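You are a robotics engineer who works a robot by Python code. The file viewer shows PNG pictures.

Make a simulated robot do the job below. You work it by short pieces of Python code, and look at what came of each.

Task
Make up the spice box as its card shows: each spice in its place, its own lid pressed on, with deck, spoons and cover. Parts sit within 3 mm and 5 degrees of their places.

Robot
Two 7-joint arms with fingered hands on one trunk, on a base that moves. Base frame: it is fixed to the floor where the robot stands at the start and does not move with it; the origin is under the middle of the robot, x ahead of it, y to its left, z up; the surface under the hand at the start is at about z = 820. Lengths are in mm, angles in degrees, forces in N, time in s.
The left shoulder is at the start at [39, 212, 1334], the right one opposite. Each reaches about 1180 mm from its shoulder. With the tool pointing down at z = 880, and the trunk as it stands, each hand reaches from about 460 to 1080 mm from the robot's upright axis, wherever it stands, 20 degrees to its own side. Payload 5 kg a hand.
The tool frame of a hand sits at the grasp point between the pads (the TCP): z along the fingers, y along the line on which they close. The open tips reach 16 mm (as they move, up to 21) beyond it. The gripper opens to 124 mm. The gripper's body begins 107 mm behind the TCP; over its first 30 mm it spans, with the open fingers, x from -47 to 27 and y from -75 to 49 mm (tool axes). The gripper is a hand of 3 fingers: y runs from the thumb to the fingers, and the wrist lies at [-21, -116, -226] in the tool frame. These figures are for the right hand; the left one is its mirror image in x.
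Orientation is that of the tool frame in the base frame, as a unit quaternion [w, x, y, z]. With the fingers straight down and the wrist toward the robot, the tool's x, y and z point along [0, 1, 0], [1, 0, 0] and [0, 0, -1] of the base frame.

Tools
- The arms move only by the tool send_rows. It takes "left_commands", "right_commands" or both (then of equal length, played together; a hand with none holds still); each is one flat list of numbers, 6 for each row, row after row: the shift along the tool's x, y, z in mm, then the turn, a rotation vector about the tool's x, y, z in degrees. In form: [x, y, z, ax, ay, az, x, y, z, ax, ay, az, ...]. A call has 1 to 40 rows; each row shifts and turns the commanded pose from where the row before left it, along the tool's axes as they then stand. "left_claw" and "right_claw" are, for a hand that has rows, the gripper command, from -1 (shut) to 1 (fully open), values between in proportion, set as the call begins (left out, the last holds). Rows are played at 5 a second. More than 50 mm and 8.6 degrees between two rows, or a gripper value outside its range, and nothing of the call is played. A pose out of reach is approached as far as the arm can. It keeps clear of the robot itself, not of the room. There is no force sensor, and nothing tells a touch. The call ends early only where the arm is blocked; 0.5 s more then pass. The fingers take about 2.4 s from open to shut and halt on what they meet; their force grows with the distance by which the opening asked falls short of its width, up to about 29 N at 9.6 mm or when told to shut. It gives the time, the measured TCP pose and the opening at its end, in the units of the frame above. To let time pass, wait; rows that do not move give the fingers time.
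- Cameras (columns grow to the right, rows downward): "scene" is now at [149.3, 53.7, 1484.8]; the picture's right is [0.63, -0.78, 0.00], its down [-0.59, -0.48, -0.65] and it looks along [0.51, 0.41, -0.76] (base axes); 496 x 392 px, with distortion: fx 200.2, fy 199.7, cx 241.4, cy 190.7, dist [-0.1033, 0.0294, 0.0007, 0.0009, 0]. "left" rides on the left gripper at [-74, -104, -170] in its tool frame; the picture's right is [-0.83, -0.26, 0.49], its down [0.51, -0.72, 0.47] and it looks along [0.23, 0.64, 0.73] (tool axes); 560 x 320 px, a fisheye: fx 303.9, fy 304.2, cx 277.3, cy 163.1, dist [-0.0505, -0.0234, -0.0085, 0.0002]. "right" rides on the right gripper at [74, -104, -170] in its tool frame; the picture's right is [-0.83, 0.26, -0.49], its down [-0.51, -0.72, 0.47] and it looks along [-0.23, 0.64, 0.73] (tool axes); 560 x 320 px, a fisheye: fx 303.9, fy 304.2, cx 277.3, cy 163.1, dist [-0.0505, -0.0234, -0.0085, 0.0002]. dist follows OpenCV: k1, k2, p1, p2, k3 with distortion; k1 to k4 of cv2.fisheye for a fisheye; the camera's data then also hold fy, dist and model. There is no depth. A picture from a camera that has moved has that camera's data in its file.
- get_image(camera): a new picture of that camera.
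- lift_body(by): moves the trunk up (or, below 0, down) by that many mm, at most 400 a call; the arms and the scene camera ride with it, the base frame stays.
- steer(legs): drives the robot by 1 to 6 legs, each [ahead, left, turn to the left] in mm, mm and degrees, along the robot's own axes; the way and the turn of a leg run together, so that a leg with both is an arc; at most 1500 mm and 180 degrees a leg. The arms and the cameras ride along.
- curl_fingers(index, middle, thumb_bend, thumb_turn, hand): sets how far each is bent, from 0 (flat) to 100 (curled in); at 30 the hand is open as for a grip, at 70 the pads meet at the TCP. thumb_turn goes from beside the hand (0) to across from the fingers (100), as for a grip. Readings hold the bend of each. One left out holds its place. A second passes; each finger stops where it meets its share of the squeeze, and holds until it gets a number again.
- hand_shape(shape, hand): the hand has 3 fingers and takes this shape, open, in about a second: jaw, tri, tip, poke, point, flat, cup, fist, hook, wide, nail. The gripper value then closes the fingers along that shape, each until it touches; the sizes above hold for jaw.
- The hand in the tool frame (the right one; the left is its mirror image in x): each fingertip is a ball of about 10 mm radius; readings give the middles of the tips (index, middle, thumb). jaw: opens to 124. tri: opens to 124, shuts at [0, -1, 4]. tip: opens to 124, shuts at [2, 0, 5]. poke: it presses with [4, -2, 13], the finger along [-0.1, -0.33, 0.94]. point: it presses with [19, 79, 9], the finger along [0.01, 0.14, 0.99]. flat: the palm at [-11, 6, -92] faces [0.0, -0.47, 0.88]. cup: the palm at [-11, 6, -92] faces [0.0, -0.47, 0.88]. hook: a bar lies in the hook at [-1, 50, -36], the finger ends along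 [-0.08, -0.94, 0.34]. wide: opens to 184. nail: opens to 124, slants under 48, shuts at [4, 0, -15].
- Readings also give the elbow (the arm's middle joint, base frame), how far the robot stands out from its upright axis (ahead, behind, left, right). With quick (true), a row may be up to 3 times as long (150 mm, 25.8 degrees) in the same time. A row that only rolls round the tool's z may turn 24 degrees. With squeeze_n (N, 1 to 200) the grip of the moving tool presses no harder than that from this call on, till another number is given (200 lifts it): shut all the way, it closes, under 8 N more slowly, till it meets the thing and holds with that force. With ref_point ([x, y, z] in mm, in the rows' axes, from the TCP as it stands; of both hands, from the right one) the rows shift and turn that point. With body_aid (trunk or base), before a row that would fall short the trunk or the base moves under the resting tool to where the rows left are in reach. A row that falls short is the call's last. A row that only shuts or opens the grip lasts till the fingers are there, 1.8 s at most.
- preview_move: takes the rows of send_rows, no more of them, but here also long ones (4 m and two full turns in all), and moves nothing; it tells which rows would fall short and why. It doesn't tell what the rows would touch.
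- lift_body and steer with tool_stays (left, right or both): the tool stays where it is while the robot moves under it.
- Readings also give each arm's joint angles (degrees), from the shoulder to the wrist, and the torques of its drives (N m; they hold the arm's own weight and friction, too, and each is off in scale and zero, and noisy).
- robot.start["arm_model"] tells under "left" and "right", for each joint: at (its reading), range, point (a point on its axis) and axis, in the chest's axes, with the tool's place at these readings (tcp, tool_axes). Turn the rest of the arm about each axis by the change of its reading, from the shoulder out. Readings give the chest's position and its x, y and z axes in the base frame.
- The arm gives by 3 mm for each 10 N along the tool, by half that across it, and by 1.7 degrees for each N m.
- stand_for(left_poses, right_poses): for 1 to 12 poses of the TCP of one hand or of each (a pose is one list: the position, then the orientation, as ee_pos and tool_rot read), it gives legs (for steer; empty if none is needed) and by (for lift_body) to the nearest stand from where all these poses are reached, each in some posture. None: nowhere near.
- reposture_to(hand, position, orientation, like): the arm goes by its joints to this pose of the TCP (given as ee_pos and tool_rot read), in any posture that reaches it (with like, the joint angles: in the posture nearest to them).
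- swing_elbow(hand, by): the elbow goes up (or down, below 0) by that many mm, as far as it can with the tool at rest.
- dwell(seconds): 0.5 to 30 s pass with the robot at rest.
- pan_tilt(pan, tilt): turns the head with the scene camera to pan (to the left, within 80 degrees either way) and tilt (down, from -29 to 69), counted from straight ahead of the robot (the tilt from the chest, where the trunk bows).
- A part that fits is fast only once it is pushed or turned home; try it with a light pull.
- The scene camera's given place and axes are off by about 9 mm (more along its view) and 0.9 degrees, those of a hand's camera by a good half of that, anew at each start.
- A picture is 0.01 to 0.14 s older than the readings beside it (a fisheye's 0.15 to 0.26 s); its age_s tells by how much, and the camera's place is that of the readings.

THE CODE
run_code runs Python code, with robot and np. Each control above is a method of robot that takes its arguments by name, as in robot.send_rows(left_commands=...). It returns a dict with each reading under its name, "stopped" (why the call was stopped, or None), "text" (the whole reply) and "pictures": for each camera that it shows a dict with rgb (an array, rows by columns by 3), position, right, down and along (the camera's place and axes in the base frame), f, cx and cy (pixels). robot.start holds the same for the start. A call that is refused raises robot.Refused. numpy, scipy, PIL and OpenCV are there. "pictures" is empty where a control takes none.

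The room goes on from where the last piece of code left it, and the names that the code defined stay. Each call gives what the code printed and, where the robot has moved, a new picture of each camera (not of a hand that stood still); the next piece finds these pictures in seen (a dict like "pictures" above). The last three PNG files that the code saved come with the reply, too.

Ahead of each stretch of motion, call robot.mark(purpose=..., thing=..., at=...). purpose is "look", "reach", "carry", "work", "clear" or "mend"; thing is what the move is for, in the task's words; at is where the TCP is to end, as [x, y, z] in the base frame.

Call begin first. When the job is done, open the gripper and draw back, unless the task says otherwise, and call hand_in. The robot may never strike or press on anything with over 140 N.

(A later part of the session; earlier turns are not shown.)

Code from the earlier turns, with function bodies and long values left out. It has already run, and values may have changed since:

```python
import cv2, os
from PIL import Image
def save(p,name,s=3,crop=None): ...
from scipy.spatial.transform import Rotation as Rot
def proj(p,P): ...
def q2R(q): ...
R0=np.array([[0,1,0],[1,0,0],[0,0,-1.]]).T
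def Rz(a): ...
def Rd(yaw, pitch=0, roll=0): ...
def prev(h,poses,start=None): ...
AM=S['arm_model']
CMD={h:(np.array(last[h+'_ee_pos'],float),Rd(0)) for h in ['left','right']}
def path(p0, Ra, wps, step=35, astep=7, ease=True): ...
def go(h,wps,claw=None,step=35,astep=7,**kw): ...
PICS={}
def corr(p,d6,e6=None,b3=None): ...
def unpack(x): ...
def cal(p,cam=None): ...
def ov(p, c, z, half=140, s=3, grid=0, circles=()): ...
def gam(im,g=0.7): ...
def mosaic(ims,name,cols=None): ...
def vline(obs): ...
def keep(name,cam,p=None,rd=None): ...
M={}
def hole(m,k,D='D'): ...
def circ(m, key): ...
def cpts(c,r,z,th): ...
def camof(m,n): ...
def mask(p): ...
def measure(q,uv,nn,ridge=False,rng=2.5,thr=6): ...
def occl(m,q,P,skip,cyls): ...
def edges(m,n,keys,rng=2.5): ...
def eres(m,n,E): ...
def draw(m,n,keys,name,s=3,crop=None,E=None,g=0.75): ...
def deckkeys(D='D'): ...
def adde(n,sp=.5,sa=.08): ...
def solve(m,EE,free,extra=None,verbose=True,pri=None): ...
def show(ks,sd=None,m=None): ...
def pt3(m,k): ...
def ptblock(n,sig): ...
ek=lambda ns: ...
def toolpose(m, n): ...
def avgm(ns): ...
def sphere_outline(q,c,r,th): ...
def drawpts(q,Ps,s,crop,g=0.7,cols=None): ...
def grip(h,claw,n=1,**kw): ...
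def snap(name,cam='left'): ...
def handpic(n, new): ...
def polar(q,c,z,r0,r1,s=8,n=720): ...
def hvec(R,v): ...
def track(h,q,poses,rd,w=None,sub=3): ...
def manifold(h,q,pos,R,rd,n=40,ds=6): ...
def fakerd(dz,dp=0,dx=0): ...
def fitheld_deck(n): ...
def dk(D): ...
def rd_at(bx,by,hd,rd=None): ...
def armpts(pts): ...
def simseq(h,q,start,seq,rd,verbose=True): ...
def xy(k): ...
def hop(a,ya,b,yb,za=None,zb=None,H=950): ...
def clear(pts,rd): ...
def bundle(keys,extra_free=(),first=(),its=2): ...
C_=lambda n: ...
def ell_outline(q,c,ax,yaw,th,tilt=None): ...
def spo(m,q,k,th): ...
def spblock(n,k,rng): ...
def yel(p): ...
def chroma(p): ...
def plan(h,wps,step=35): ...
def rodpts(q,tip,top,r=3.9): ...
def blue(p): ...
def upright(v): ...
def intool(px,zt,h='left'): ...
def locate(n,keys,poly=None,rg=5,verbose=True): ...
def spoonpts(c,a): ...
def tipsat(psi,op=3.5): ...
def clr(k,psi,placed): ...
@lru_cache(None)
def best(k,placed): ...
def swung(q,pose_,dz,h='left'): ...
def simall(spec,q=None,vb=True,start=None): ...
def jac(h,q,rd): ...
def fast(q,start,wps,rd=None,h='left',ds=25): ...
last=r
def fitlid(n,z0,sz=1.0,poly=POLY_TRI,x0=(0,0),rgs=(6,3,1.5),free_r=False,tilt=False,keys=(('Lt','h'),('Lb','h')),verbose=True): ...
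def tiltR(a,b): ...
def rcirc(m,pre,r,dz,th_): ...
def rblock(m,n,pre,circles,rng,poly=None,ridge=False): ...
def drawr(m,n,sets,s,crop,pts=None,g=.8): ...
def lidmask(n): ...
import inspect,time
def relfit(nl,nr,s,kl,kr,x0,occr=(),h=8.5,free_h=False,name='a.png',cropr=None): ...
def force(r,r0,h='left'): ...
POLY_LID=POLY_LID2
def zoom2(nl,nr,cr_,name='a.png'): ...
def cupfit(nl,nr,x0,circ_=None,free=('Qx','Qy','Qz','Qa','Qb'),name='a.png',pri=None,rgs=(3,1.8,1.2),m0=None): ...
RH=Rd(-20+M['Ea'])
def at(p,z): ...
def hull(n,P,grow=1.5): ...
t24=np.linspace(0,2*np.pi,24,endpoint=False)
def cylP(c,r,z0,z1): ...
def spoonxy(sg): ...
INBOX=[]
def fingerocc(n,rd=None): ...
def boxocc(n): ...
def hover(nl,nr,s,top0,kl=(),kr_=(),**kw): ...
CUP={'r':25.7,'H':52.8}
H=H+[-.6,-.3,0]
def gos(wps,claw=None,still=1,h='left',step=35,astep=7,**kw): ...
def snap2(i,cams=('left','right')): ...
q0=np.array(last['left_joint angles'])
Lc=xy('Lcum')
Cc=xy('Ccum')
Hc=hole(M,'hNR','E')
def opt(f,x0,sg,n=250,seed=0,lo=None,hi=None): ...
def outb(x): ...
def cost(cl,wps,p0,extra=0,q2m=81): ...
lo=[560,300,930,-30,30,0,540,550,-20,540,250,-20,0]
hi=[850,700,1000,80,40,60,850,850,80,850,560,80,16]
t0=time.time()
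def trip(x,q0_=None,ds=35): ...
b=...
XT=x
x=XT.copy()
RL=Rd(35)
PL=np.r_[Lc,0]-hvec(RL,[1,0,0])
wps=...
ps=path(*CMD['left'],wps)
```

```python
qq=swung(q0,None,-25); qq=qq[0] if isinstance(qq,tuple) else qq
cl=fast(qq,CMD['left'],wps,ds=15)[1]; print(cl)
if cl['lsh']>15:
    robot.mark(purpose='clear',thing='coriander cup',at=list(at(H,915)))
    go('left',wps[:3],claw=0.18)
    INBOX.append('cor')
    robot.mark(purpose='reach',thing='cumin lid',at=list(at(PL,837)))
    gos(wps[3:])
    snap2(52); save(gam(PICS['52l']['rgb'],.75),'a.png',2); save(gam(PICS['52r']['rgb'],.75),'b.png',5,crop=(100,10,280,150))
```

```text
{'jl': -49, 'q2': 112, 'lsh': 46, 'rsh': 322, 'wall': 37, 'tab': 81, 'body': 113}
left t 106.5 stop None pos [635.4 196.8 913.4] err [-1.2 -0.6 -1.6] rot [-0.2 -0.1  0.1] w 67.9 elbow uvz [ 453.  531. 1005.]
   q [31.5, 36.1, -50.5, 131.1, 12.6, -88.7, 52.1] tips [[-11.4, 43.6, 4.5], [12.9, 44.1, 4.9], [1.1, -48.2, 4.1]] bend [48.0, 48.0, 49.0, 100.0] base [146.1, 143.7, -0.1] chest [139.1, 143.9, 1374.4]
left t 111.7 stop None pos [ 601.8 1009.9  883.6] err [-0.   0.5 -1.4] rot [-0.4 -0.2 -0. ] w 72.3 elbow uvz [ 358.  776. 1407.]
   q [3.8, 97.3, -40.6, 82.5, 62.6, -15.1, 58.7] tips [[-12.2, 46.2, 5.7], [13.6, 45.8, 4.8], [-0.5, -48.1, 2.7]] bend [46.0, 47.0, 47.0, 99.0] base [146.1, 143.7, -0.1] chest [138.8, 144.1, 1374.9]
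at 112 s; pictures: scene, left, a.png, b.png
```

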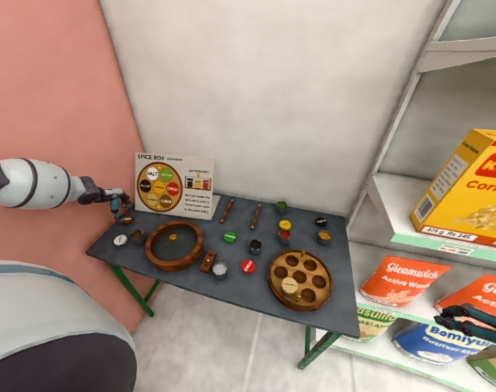

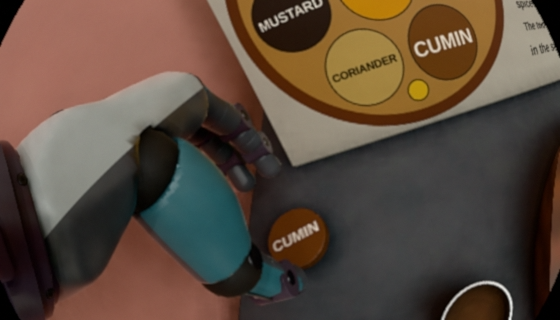

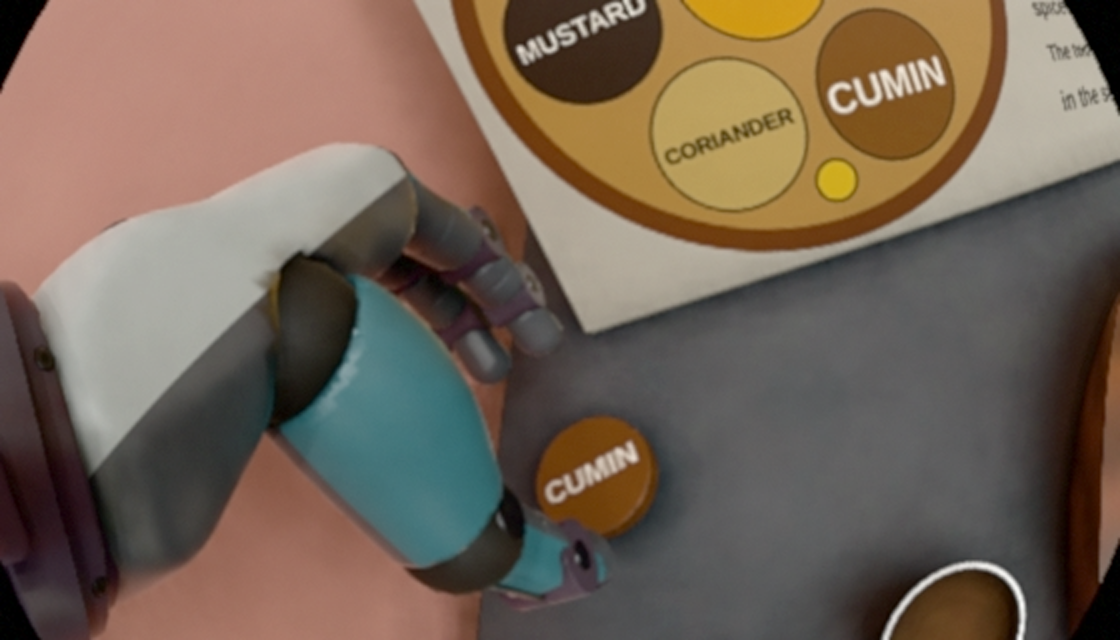

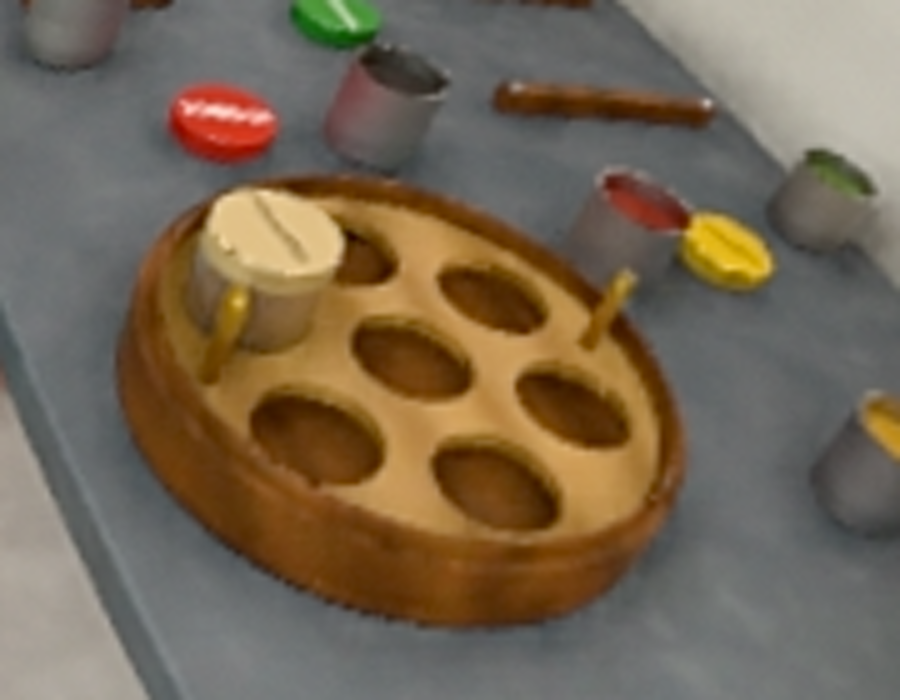

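```python
m,E=fitlid('52l',-45.5,x0=(1,0))
draw(m,'52lh',[('Lt','h'),('Lb','h')],'a.png',8,crop=(250,190,350,285),E=E);
def lidpick(m,R,p=None):
    p=np.array(last['left_ee_pos']) if p is None else p
    return p+hvec(R,[m['Lhx'],m['Lhy'],m['Lz']])
print(lidpick(m,q2R(last['left_tool_rot']) if 'q2R' in globals() else RL),Lc)
m2,E2=fitlid('52l',-45.5,sz=5,x0=(1,0))
```

```text
{'52lh': (53, 0.26)}
Lhx=1.26±0.34  Lhy=2.85±0.20  Lz=-46.79±0.58  Tz=-55.29±0.58
[ 601.4 1012.7  836.8] [ 602.6 1010. ]
{'52lh': (54, 0.49)}
Lhx=10.15±0.48  Lhy=8.05±0.29  Lz=-60.16±0.86  Tz=-68.66±0.86
at 112 s; pictures: a.png
```

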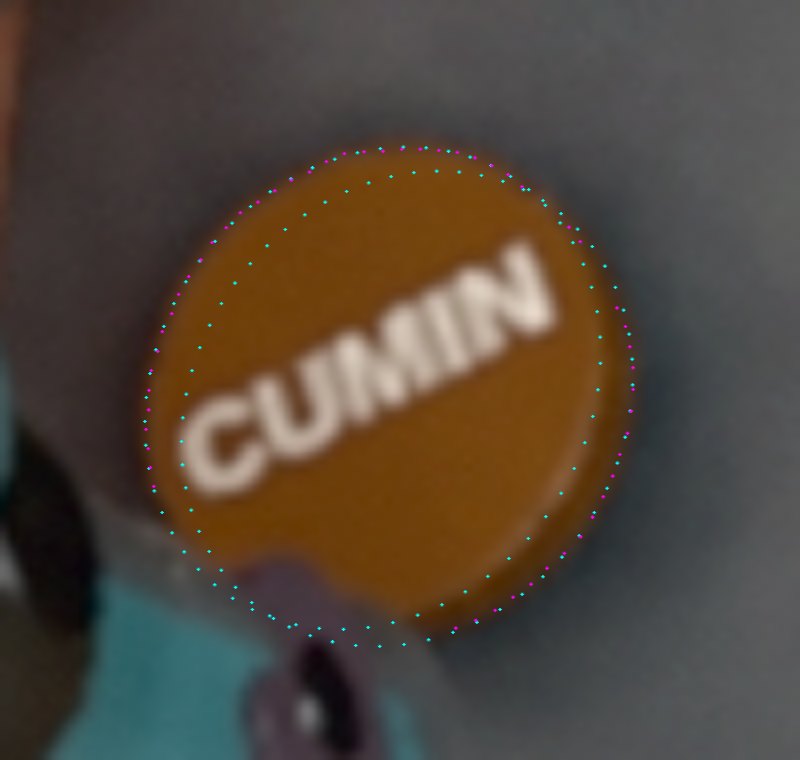

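```python
PL=PL+hvec(RL,[0,2.6,0])
go('left',[(at(PL,850),RL,18),(at(PL,837.5),RL,7)])
r=grip('left',-1,3,squeeze_n=25)
snap2(53,('left',))
m,E=fitlid('53l',1.5,sz=.7,poly=POLY_LID,x0=(-2,0))
draw(m,'53lh',[('Lt','h'),('Lb','h')],'a.png',8,crop=(230,170,340,275),E=E);
```

```text
left t 113.0 stop None pos [ 601.6 1010.1  836.5] err [ 1.3 -1.4 -1. ] rot [-0.3 -0.1 -0. ] w 72.3 elbow uvz [ 350.  780. 1355.]
   q [4.3, 91.1, -39.2, 78.6, 59.2, -16.1, 57.0] tips [[-12.2, 46.2, 5.7], [13.6, 45.8, 4.8], [-0.5, -48.1, 2.7]] bend [46.0, 47.0, 47.0, 99.0] base [146.1, 143.7, -0.1] chest [138.9, 143.9, 1374.9]
left t 114.9 stop None pos [ 601.6 1010.   836.5] err [ 1.3 -1.5 -1. ] rot [-0.3 -0.1 -0. ] w 45.1 elbow uvz [ 350.  780. 1355.]
   q [4.3, 91.1, -39.1, 78.6, 59.1, -16.1, 57.0] tips [[-12.4, 29.2, 5.4], [13.5, 32.2, 4.1], [0.1, -33.8, 2.7]] bend [57.0, 56.0, 56.0, 100.0] base [146.1, 143.7, -0.1] chest [138.8, 143.6, 1374.8]
{'53lh': (29, 0.32)}
Lhx=-0.12±0.44  Lhy=1.76±0.20  Lz=1.64±0.68  Tz=-6.86±0.68
at 115 s; pictures: scene, left, a.png
```

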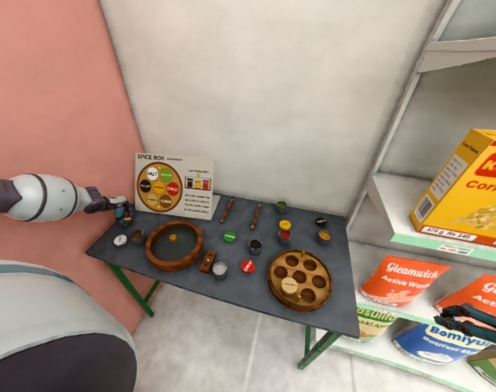

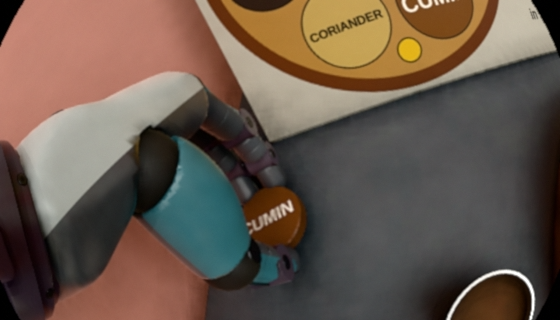

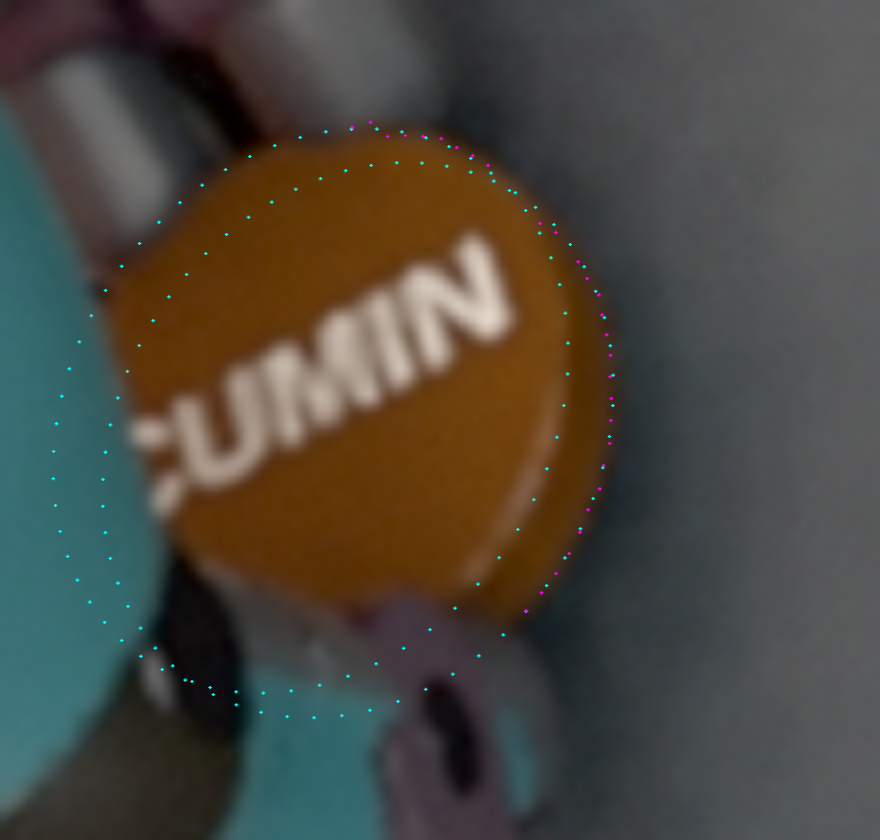

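```python
RK=Rd(35); OFF=np.array([-2.5,1.3,0])
K=np.r_[Cc,0]-hvec(RK,OFF)-np.array([.7,-.8,0])
wps=[(at(PL,860),RL,14),(at(PL+[-6,-20,0],895),RL,25),(at(K+[6,20,0],903),RK,32),(at(K,897),RK,15),(at(K,889),RK,8)]
qn=np.array(last['left_joint angles'])
q2,cl,mk=fast(qn,CMD['left'],wps+[(at(K,865),RK)]); print(q2.round(),cl,mk)
for x in ([568,742,33,645,447,31,8],[600,650,33,645,400,25,10.7],[600,650,45,645,400,35,10.7]):
    w2=[(at(Cc,930),RK),((x[0],x[1],960),Rd(x[2])),((x[3],x[4],960),Rd(x[5])),(at(Hc+[0,40],955),Rd(x[6])),(at(Hc,935),Rd(x[6])),(at(Hc,884),Rd(x[6]))]
    print(fast(q2,(at(K,865),RK),w2)[:2])
if cl['lsh']>40:
    robot.mark(purpose='carry',thing='cumin lid',at=list(at(K,877)))
    gos(wps); snap2(54,('left',)); save(gam(PICS['54l']['rgb'],.75),'a.png',2)
```

```text
[ 24. 101. -64. 108.  19. -29. 104.] {'jl': 33, 'q2': 104, 'lsh': 67, 'rsh': 683, 'wall': 38, 'tab': 113, 'body': 290} [array([ 351.,  779., 1356.]), array([ 354.,  777., 1406.]), array([ 326.,  777., 1458.]), array([ 321.,  777., 1463.]), array([ 319.,  778., 1459.]), array([ 321.,  779., 1452.])]
(array([ 43.6,  28.3, -68.4, 122.6,   6.5, -99.9,  77.9]), {'jl': 8, 'q2': 107, 'lsh': 50, 'rsh': 251, 'wall': 79, 'tab': 61, 'body': 116})
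(array([  43.4,   27.5,  -68.3,  122.2,    5.7, -101.8,   79.7]), {'jl': 7, 'q2': 107, 'lsh': 50, 'rsh': 248, 'wall': 79, 'tab': 59, 'body': 114})
(array([  45.7,   28.2,  -70.7,  122.2,    7.3, -101.5,   82. ]), {'jl': 7, 'q2': 107, 'lsh': 50, 'rsh': 248, 'wall': 79, 'tab': 66, 'body': 118})
left t 117.5 stop None pos [548.9 852.5 888.6] err [-0.4 -1.2 -0.4] rot [-0.3 -0.1 -0. ] w 44.4 elbow uvz [ 321.  780. 1450.]
   q [24.1, 103.2, -63.8, 109.8, 21.6, -29.1, 102.7] tips [[-12.4, 29.2, 5.4], [13.5, 32.2, 4.1], [0.1, -33.8, 2.7]] bend [57.0, 56.0, 57.0, 100.0] base [146.1, 143.7, -0.1] chest [138.9, 143.8, 1374.8]
at 118 s; pictures: scene, left, a.png
```

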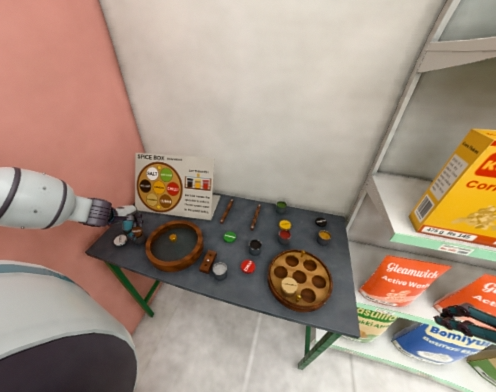

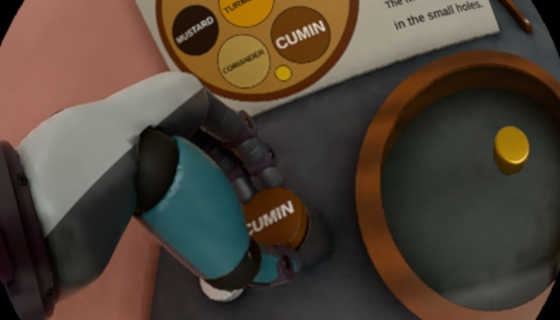

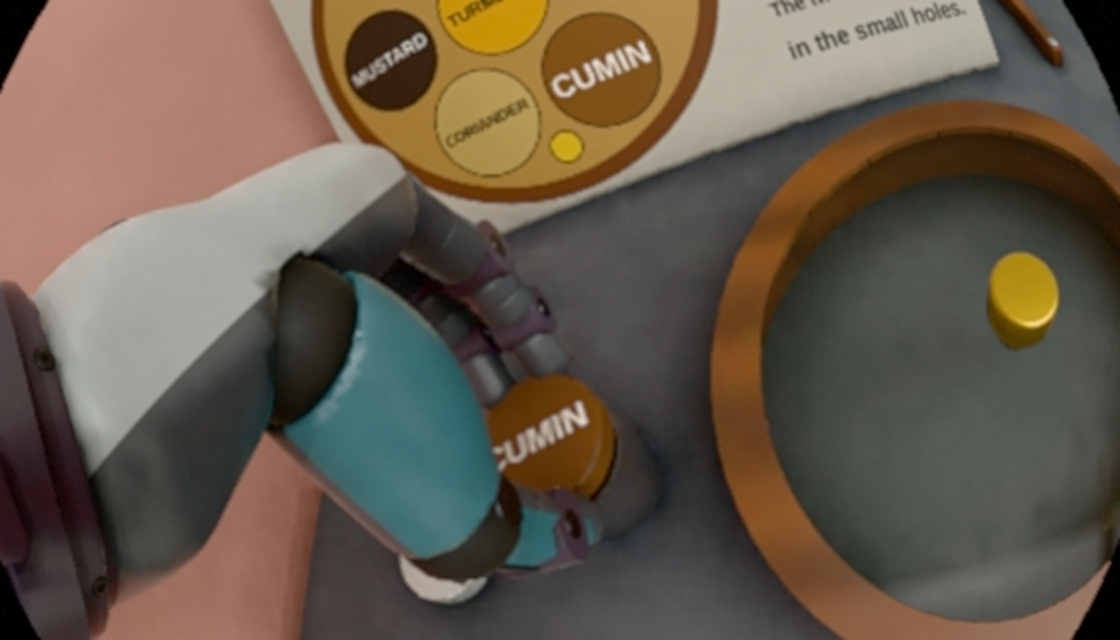

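```python
def handrel(n,zt,lz=2.0,x0=(-1,1),c0=None,name='a.png',g=.55,useb=True):
    # zt: true TCP z.  lid and cup (rim ridge + foot) in the hand frame, heights known
    hn=n+'h'; p=handpic(n,hn); p['poly']=POLY_LID; p['occ']=[]; m=dict(M)
    for i in range(6): m[hn+'e'+str(i)]=0.
    tl=Rot.from_matrix(R0.T@np.eye(3)).as_matrix()
    m.update(Qx=x0[0],Qy=x0[1],Qz=lz,Qa=0.,Qb=0.,Qh=-8.5); LC=[(27.0,0,'far'),(27.3,'Qh','near')]
    for rg in (3,1.8,1.2):
        f,p1=rblock(m,hn,'Q',LC,rg); sd=solve(m,{},['Qx','Qy'],[f],verbose=False)
    show(['Qx','Qy'],sd,m); 
    p['occ']=[hull2(camof(m,hn),np.r_[rcirc(m,'Q',27,0,t24),rcirc(m,'Q',27.3,-8.5,t24)],1.2)]
    c0=c0 or (m['Qx'],m['Qy']); m.update(Kx=c0[0],Ky=c0[1],Kz=M['Cz']-zt,Ka=0.,Kb=0.)
    out={}
    for nm,KC in (('rim',[(M['Cr'],0,'ridge')]),('foot',[(CUP['r'],-43.5,'near')])):
        mm=dict(m)
        for rg in (3,1.8,1.2):
            f,p2=rblock(mm,hn,'K',KC,rg); sd=solve(mm,{},['Kx','Ky'],[f],verbose=False,pri={'Kx':(c0[0],5),'Ky':(c0[1],5)})
        print(nm,len(p2),'cup-lid (hand frame)',np.round([mm['Kx']-m['Qx'],mm['Ky']-m['Qy']],2),'sd',np.round([sd['Kx'],sd['Ky']],2)); out[nm]=(mm,p2)
    mm=out['rim'][0]
    im=drawr(mm,hn,[('Q',LC),('K',[(M['Cr'],0,0),(CUP['r'],-43.5,0)])],8,(230,175,345,285),np.r_[p1,out['rim'][1],out['foot'][1]],g=g)
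    raw=cv2.resize(gam(p['rgb'],g)[175:285,230:345],None,fx=8,fy=8,interpolation=cv2.INTER_CUBIC)
    mosaic([im,raw],name); return out
def hull2(q,P,grow=1.5):
    uv=proj(q,np.asarray(P,float)); uv=np.concatenate([uv+d for d in grow*np.array([[1,0],[-1,0],[0,1],[0,-1],[.7,.7],[-.7,.7],[.7,-.7],[-.7,-.7]])])
    return [tuple(x) for x in cv2.convexHull(np.clip(uv,-2000,2000).astype(np.float32))[:,0].round().astype(int)]
o=handrel('54l',888.6,lz=1.7)
print('check on coriander'); o2=handrel('43l',885.6,lz=2.0,x0=(-3,1),name='b.png')
```

```text
Qx=-1.07±0.12  Qy=1.84±0.09
rim 5 cup-lid (hand frame) [2.5 0.2] sd [1.2 0.6]
foot 6 cup-lid (hand frame) [1.8 0.5] sd [0.3 0.3]
check on coriander
Qx=-3.30±0.10  Qy=0.36±0.09
rim 17 cup-lid (hand frame) [ 1.1 -1.1] sd [0.3 0.2]
foot 12 cup-lid (hand frame) [ 0.4 -1.1] sd [0.2 0.2]
at 118 s; pictures: a.png, b.png
```

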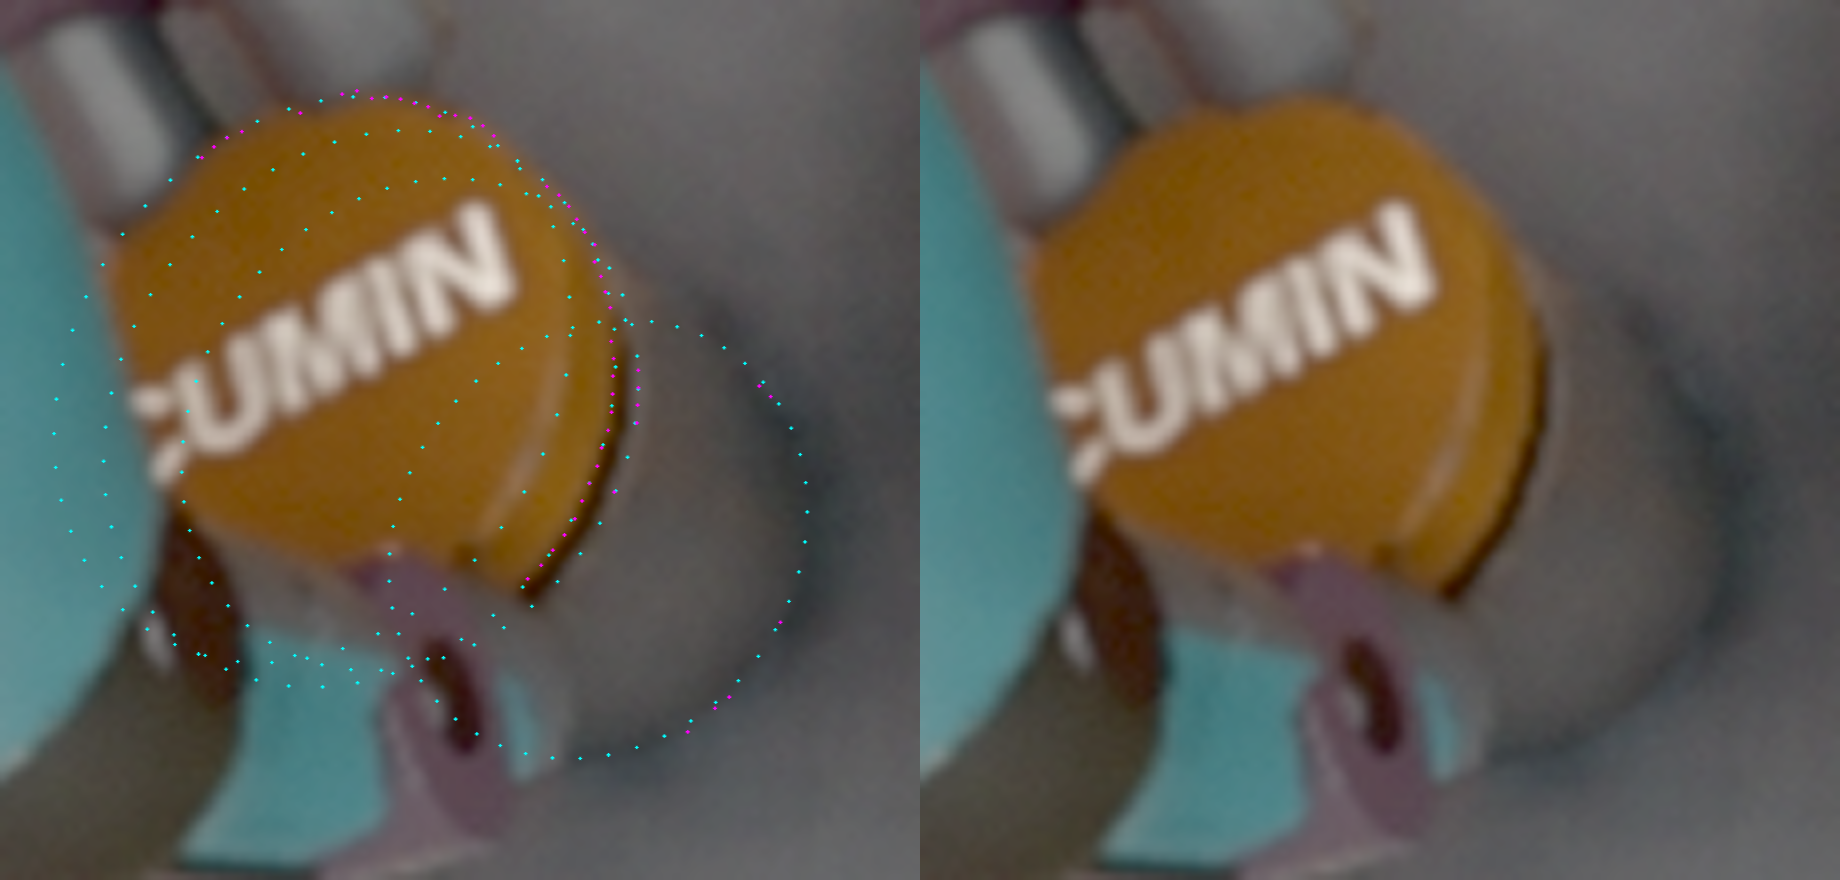

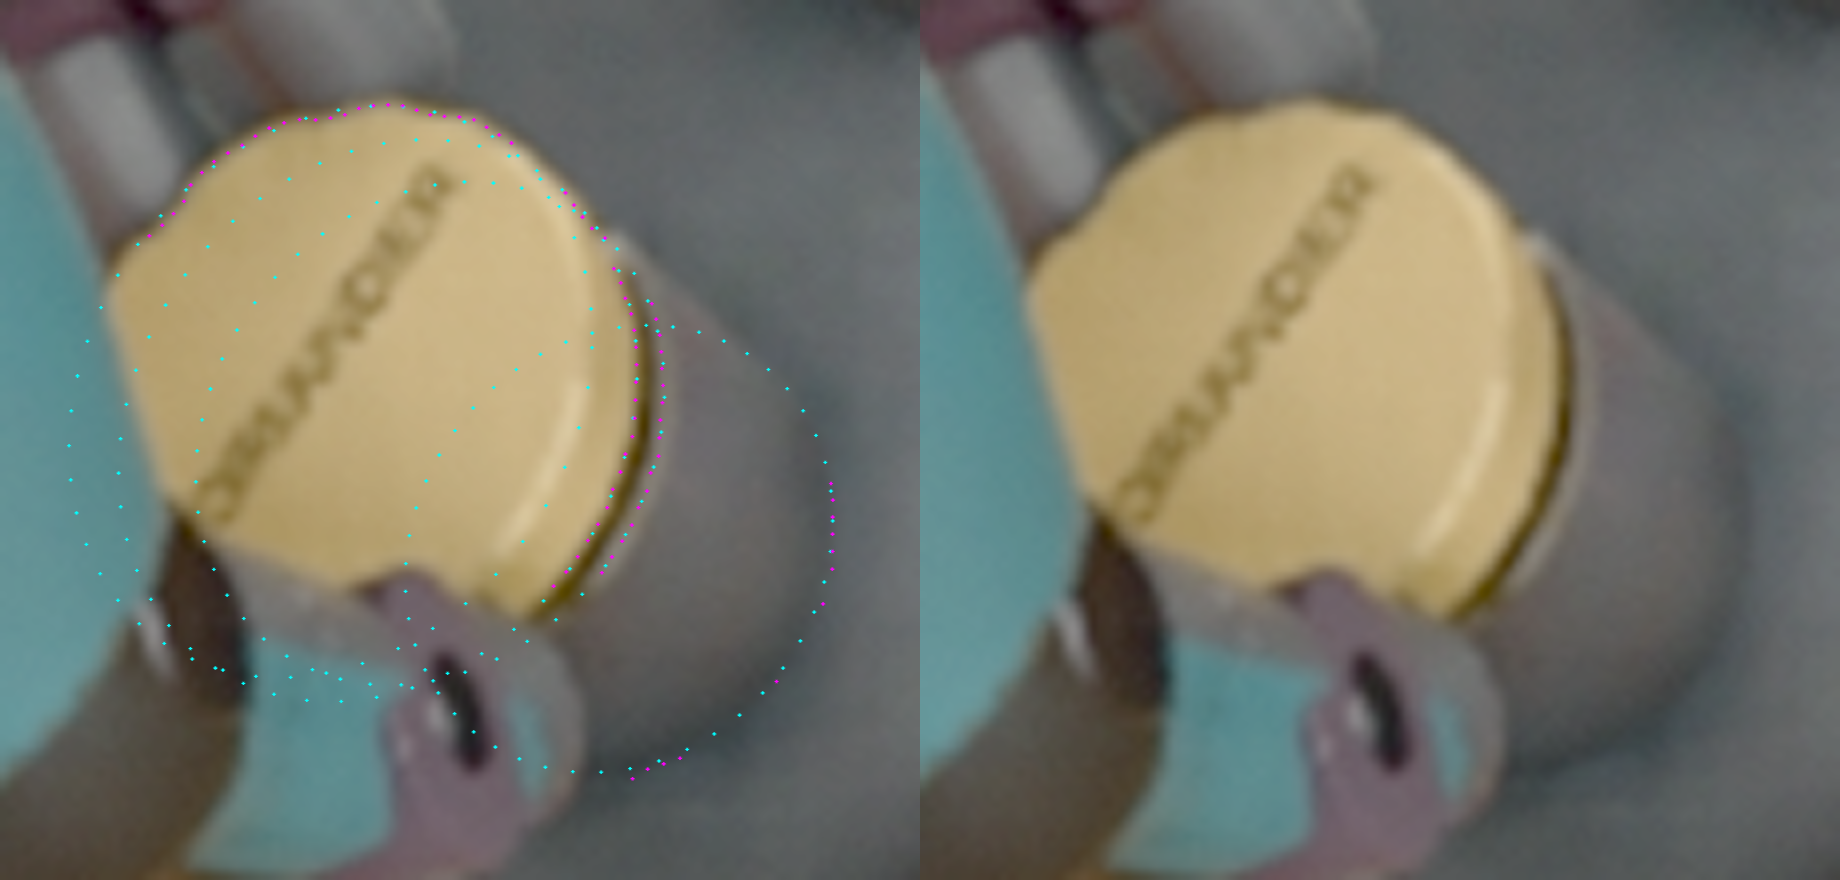

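```python
K=K+hvec(RK,[1.8,.2,0]); rfree=last
robot.mark(purpose='work',thing='cumin lid',at=list(at(K,876)))
gos([(at(K,883),RK,6),(at(K,875),RK,4)])
print(force(last,rfree)); snap2(55,('left',)); o=handrel('55l',last['left_ee_pos'][2],lz=2)
```

```text
left t 118.8 stop None pos [549.7 853.7 877.5] err [-1.  -1.2  2.5] rot [-0.  -0.3  0.1] w 44.2 elbow uvz [ 323.  781. 1441.]
   q [24.1, 101.8, -64.0, 108.4, 21.0, -29.1, 102.7] tips [[-12.4, 29.2, 5.4], [13.5, 32.2, 4.1], [0.1, -33.8, 2.7]] bend [57.0, 56.0, 57.0, 100.0] base [146.0, 143.7, -0.1] chest [138.2, 143.5, 1374.6]
(array([-1.8,  0.5,  6.3]), array([ 1. , -0.1, -0.8,  0. , -0. , -0.1,  0.1]))
Qx=-1.01±0.13  Qy=2.03±0.09
rim 0 cup-lid (hand frame) [0. 0.] sd [5. 5.]
foot 2 cup-lid (hand frame) [ 2.1 -0.4] sd [4.5 0.5]
at 119 s; pictures: scene, left, a.png
```

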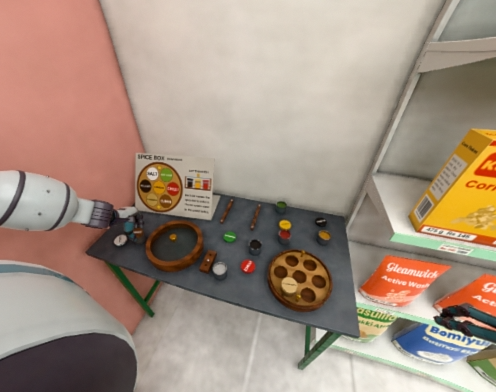

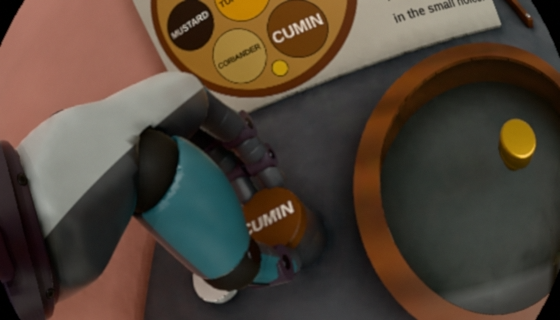

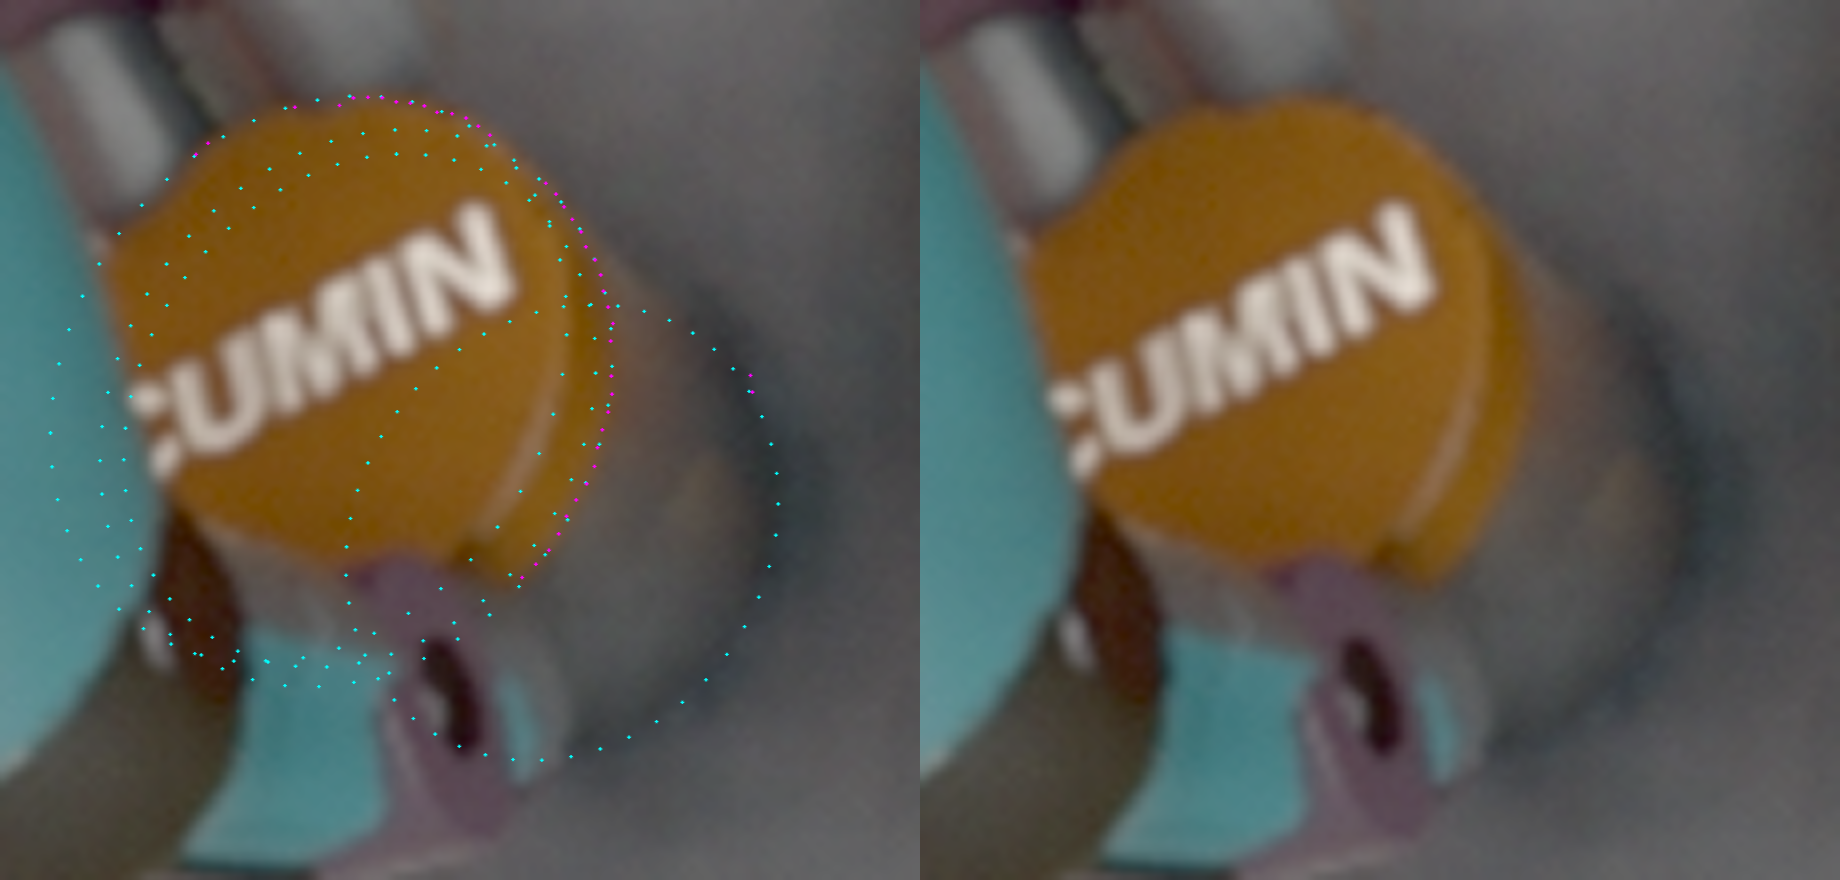

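```python
gos([(at(K,865),RK,5)])
print(force(last,rfree)); snap2(56,('left',))
robot.mark(purpose='carry',thing='cumin cup with its lid',at=list(at(K,892)))
gos([(at(K,892),RK,9)])
snap2(57,('left',))
def zl(ns,name='a.png',g=.6): mosaic([cv2.resize(gam(PICS[n]['rgb'],g)[175:285,230:345],None,fx=7,fy=7,interpolation=cv2.INTER_CUBIC) for n in ns],name)
zl(['56l','57l'])
```

```text
left t 119.6 stop None pos [552.1 854.2 876.6] err [ 1.4 -0.7 11.6] rot [ 0.2 -0.4  0.1] w 44.9 elbow uvz [ 322.  781. 1439.]
   q [24.2, 101.4, -64.2, 108.1, 20.3, -29.1, 103.1] tips [[-12.4, 29.2, 5.4], [12.7, 30.9, 4.5], [0.1, -33.8, 2.7]] bend [57.0, 57.0, 56.0, 100.0] base [146.1, 143.6, -0.1] chest [137.0, 141.2, 1374.9]
(array([ 1.9,  1.7, 14.5]), array([ 1.6, -0.1, -1.5, -0.1,  0. ,  0.2,  0.1]))
left t 120.8 stop None pos [552.7 853.1 890.9] err [ 2.  -1.8 -1.1] rot [-0.2 -0.2 -0. ] w 44.5 elbow uvz [ 319.  778. 1451.]
   q [24.1, 103.4, -63.3, 109.6, 22.7, -28.9, 101.8] tips [[-12.4, 29.2, 5.4], [12.7, 31.2, 4.6], [-1.4, -33.3, 2.6]] bend [57.0, 56.0, 57.0, 100.0] base [146.1, 143.7, -0.1] chest [139.0, 144.7, 1373.5]
at 121 s; pictures: scene, left, a.png
```

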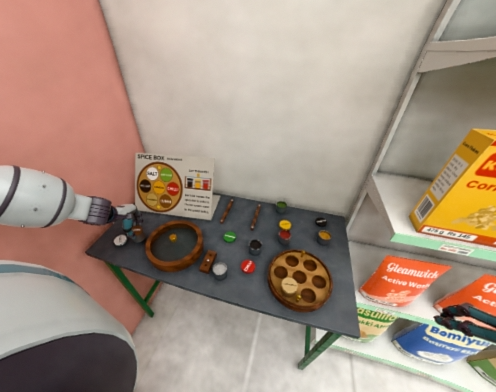

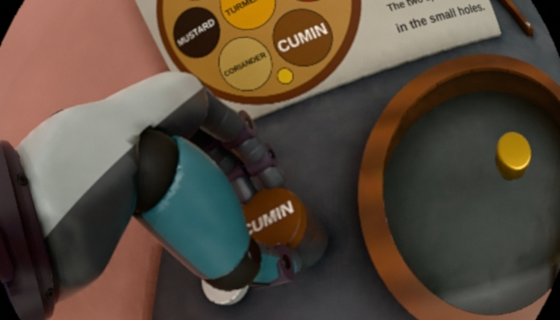

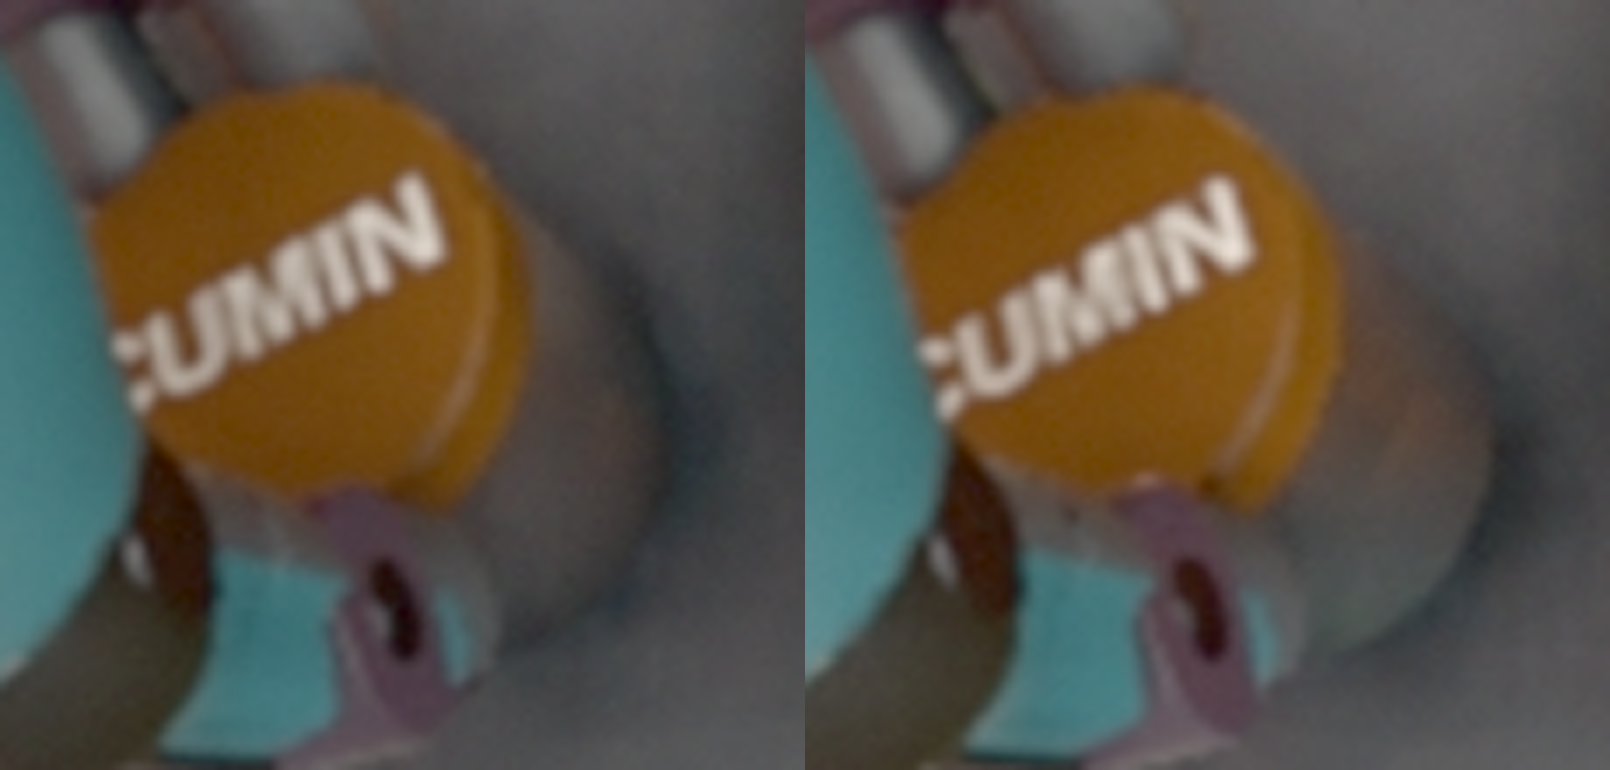

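```python
CUP={'r':25.8,'H':52.6}
def inhand(n,lz=2.0,x0=(-1,1),name='a.png',g=.6):
    hn=n+'h'; p=handpic(n,hn); p['poly']=POLY_LID; p['occ']=[]; m=dict(M)
    for i in range(6): m[hn+'e'+str(i)]=0.
    m.update(Qx=x0[0],Qy=x0[1],Qz=lz,Qa=0.,Qb=0.); LC=[(27.0,0,'far'),(27.3,-8.5,'near'),(CUP['r'],-CUP['H'],'near')]
    for rg in (3,1.8,1.2):
        f,p1=rblock(m,hn,'Q',LC,rg); sd=solve(m,{},['Qx','Qy','Qa','Qb'],[f],verbose=False,pri={'Qa':(0,3),'Qb':(0,3)})
    show(['Qx','Qy','Qa','Qb'],sd,m); m['bot']=rcirc(m,'Q',0,-CUP['H'],np.zeros(1))[0]; print('bottom',m['bot'].round(1),len(p1))
    if name: Image.fromarray(drawr(m,hn,[('Q',LC)],7,(230,175,345,285),p1,g=g)).save(name)
    return m
mc=inhand('48l',x0=(-3,1),name=None); mi=inhand('57l')
RH=Rd(9); OFF=np.r_[mi['bot'][:2],0]; BIAS=np.array([1.6,-2.0,0])
H=np.r_[Hc,0]-hvec(RH,OFF)-BIAS
wps=[(at(K+[0,0,0],925),RK,20),(at(K+[4,-25,0],955),RK,30),((568,742,962),Rd(33),40),((645,447,962),Rd(31),45),(at(H+[0,110,0],960),Rd(16),40),(at(H+[0,30,0],957),RH,30),(at(H,945),RH,20),(at(H,918),RH,15),(at(H,906),RH,7)]
print(fast(last['left_joint angles'],CMD['left'],wps+[(at(H,884),RH)])); print(len(path(*CMD['left'],wps)))
print(prev('left',[w[:2] for w in wps])['text'].split('\n')[0])
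```

```text
Qx=-3.29±0.13  Qy=1.03±0.09  Qa=0.28±0.29  Qb=-0.20±0.22
bottom [ -3.5   1.2 -50.6] 80
Qx=-1.06±0.14  Qy=1.88±0.10  Qa=0.31±0.38  Qb=0.53±0.44
bottom [ -1.3   1.4 -50.6] 59
(array([  44. ,   28.1,  -68.8,  122.6,    6.5, -100.7,   79. ]), {'jl': 7, 'q2': 109, 'lsh': 43, 'rsh': 250, 'wall': 79, 'tab': 61, 'body': 117}, [array([ 316.,  778., 1467.]), array([ 310.,  773., 1492.]), array([ 312.,  774., 1488.]), array([ 423.,  716., 1188.]), array([ 512.,  557., 1068.]), array([ 538.,  488., 1046.]), array([ 544.,  457., 1037.]), array([ 540.,  446., 1029.]), array([ 535.,  449., 1026.]), array([ 531.,  451., 1024.])])
29
every row is in reach
at 121 s; pictures: scene, a.png
```

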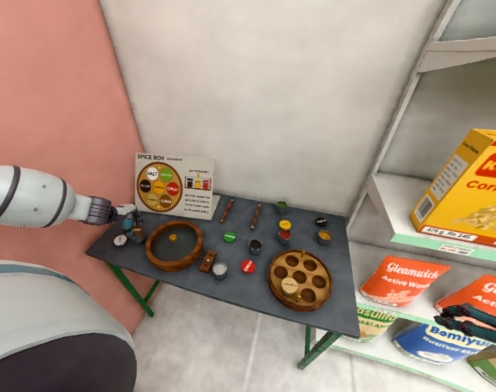

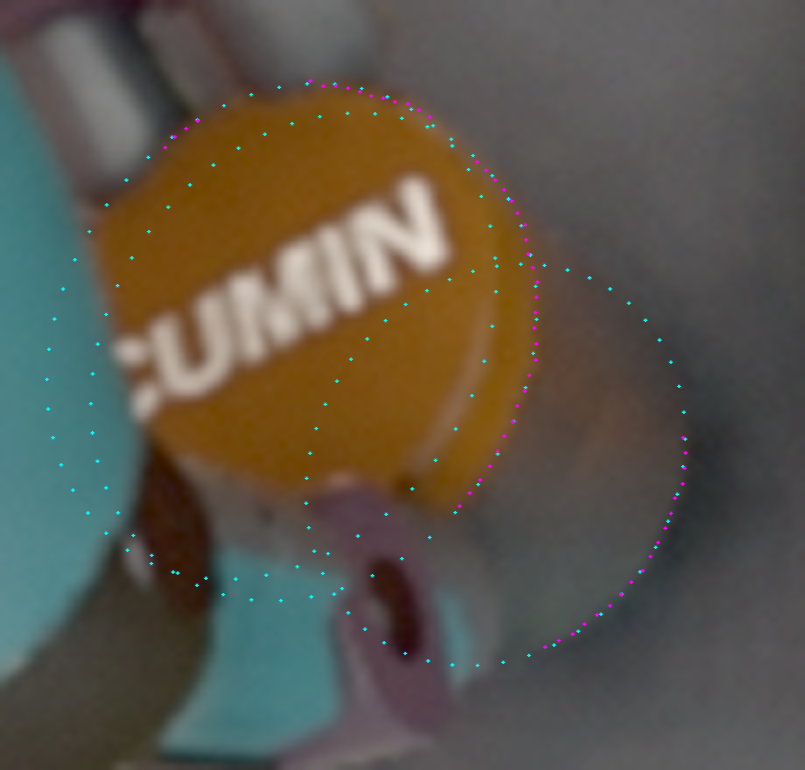

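```python
print([(k,PICS[k]['cam'],np.round(PICS[k]['position'])) for k in PICS if not k.endswith('h')][-60:])
def vis(n,P):
    uv=proj(C_(n),np.array([P]))[0]; h,w=PICS[n]['rgb'].shape[:2]; return uv.round(1) if (0<uv[0]<w and 0<uv[1]<h and (np.array(P)-PICS[n]['position'])@PICS[n]['along']>0) else None
print([(k,vis(k,[603,684,895])) for k in PICS if not k.endswith('h') and vis(k,[603,684,895]) is not None])
```

```text
[('21r', 'right', array([ 424., -242., 1184.])), ('22l', 'left', array([ 501.,   76., 1055.])), ('22r', 'right', array([ 425., -242., 1184.])), ('23l', 'left', array([ 500.,   76., 1048.])), ('23r', 'right', array([ 424., -242., 1184.])), ('24l', 'left', array([ 499.,   76., 1037.])), ('24r', 'right', array([ 424., -242., 1184.])), ('25l', 'left', array([ 499.,   76., 1037.])), ('25r', 'right', array([ 424., -242., 1184.])), ('26l', 'left', array([ 499.,   73., 1086.])), ('26r', 'right', array([ 425., -242., 1184.])), ('27l', 'left', array([ 557.,  418., 1076.])), ('28l', 'left', array([ 556.,  418., 1039.])), ('29l', 'left', array([ 557.,  417., 1038.])), ('30l', 'left', array([ 557.,  416., 1079.])), ('31l', 'left', array([ 650.,  187., 1062.])), ('31r', 'right', array([ 424., -242., 1184.])), ('32l', 'left', array([ 649.,  186., 1053.])), ('32r', 'right', array([ 424., -242., 1184.])), ('33l', 'left', array([ 650.,  186., 1052.])), ('33r', 'right', array([ 424., -242., 1184.])), ('34l', 'left', array([ 651.,  188., 1051.])), ('34r', 'right', array([ 424., -242., 1184.])), ('35l', 'left', array([ 651.,  188., 1043.])), ('35r', 'right', array([ 424., -242., 1184.])), ('36l', 'left', array([ 651.,  188., 1032.])), ('37l', 'left', array([ 651.,  186., 1085.])), ('37r', 'right', array([ 424., -242., 1184.])), ('38l', 'left', array([ 658.,  792., 1054.])),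 ('38s', 'scene', array([ 274.,  189., 1543.])), ('39l', 'left', array([ 657.,  788., 1007.])), ('40l', 'left', array([ 656.,  788., 1007.])), ('41l', 'left', array([ 656.,  784., 1052.])), ('42l', 'left', array([ 771.,  142., 1069.])), ('42r', 'right', array([ 424., -241., 1186.])), ('43l', 'left', array([ 769.,  146., 1056.])), ('43r', 'right', array([ 424., -241., 1186.])), ('44l', 'left', array([ 770.,  144., 1047.])), ('44r', 'right', array([ 424., -242., 1186.])), ('45l', 'left', array([ 770.,  144., 1047.])), ('45r', 'right', array([ 423., -242., 1184.])), ('46l', 'left', array([ 771.,  142., 1062.])), ('46r', 'right', array([ 426., -242., 1185.])), ('47l', 'left', array([ 521.,  140., 1084.])), ('47r', 'right', array([ 426., -242., 1185.])), ('48l', 'left', array([ 524.,  141., 1075.])), ('48r', 'right', array([ 426., -242., 1185.])), ('49l', 'left', array([ 523.,  141., 1055.])), ('49r', 'right', array([ 426., -242., 1185.])), ('50l', 'left', array([ 523.,  141., 1055.])), ('50r', 'right', array([ 426., -242., 1185.])), ('51l', 'left', array([ 522.,  141., 1053.])), ('51r', 'right', array([ 423., -243., 1185.])), ('52l', 'left', array([ 558.,  890., 1055.])), ('52r', 'right', array([ 426., -242., 1185.])), ('53l', 'left', array([ 559.,  892., 1009.])), ('54l', 'left', array([ 509.,  733., 1059.])), ('55l', 'left', array([ 508.,  735., 1048.])), ('56l', 'left', array([ 508.,  734., 1046.])), ('57l', 'left', array([ 509.,  735., 1063.]))]
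[('0s', array([196. , 150.2])), ('1s', array([162.5, 236.4])), ('0l', array([215.9, 270. ])), ('1l', array([309.3, 319.9])), ('2s', array([162.5, 236.3])), ('3s', array([162.5, 236.4])), ('6s', array([162.3, 236.3])), ('7s', array([162.6, 236.3])), ('8s', array([144.5, 228.2])), ('12s', array([170.8, 236.6])), ('13l', array([177.4, 267.7])), ('13s', array([172.1, 235.7])), ('14l', array([147.3, 248.2])), ('15l', array([121.7, 237.2])), ('16l', array([120.8, 236.5])), ('17l', array([149.1, 247.6])), ('17s', array([172.3, 235.7])), ('18l', array([112.7, 232. ])), ('19l', array([112.9, 232.8])), ('20l', array([141.2, 244.4])), ('20s', array([171.7, 235.8])), ('21l', array([ 48.7, 315.7])), ('21s', array([171.9, 235.8])), ('22l', array([ 46.9, 313.5])), ('23l', array([ 42.7, 310.9])), ('24l', array([ 39.7, 309.1])), ('25l', array([ 39.9, 309.5])), ('26l', array([ 57.3, 317.5])), ('27l', array([140.3, 263.9])), ('28l', array([113.9, 252.8])), ('29l', array([112.9, 253.3])), ('30l', array([144.2, 264.8])), ('38s', array([171.8, 235.8])), ('54l', array([511.3, 148.2])), ('55l', array([517. , 137.3])), ('56l', array([517.7, 135.6])), ('57l', array([513.3, 151.3]))]
at 121 s; pictures: none, as the robot has not moved
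```

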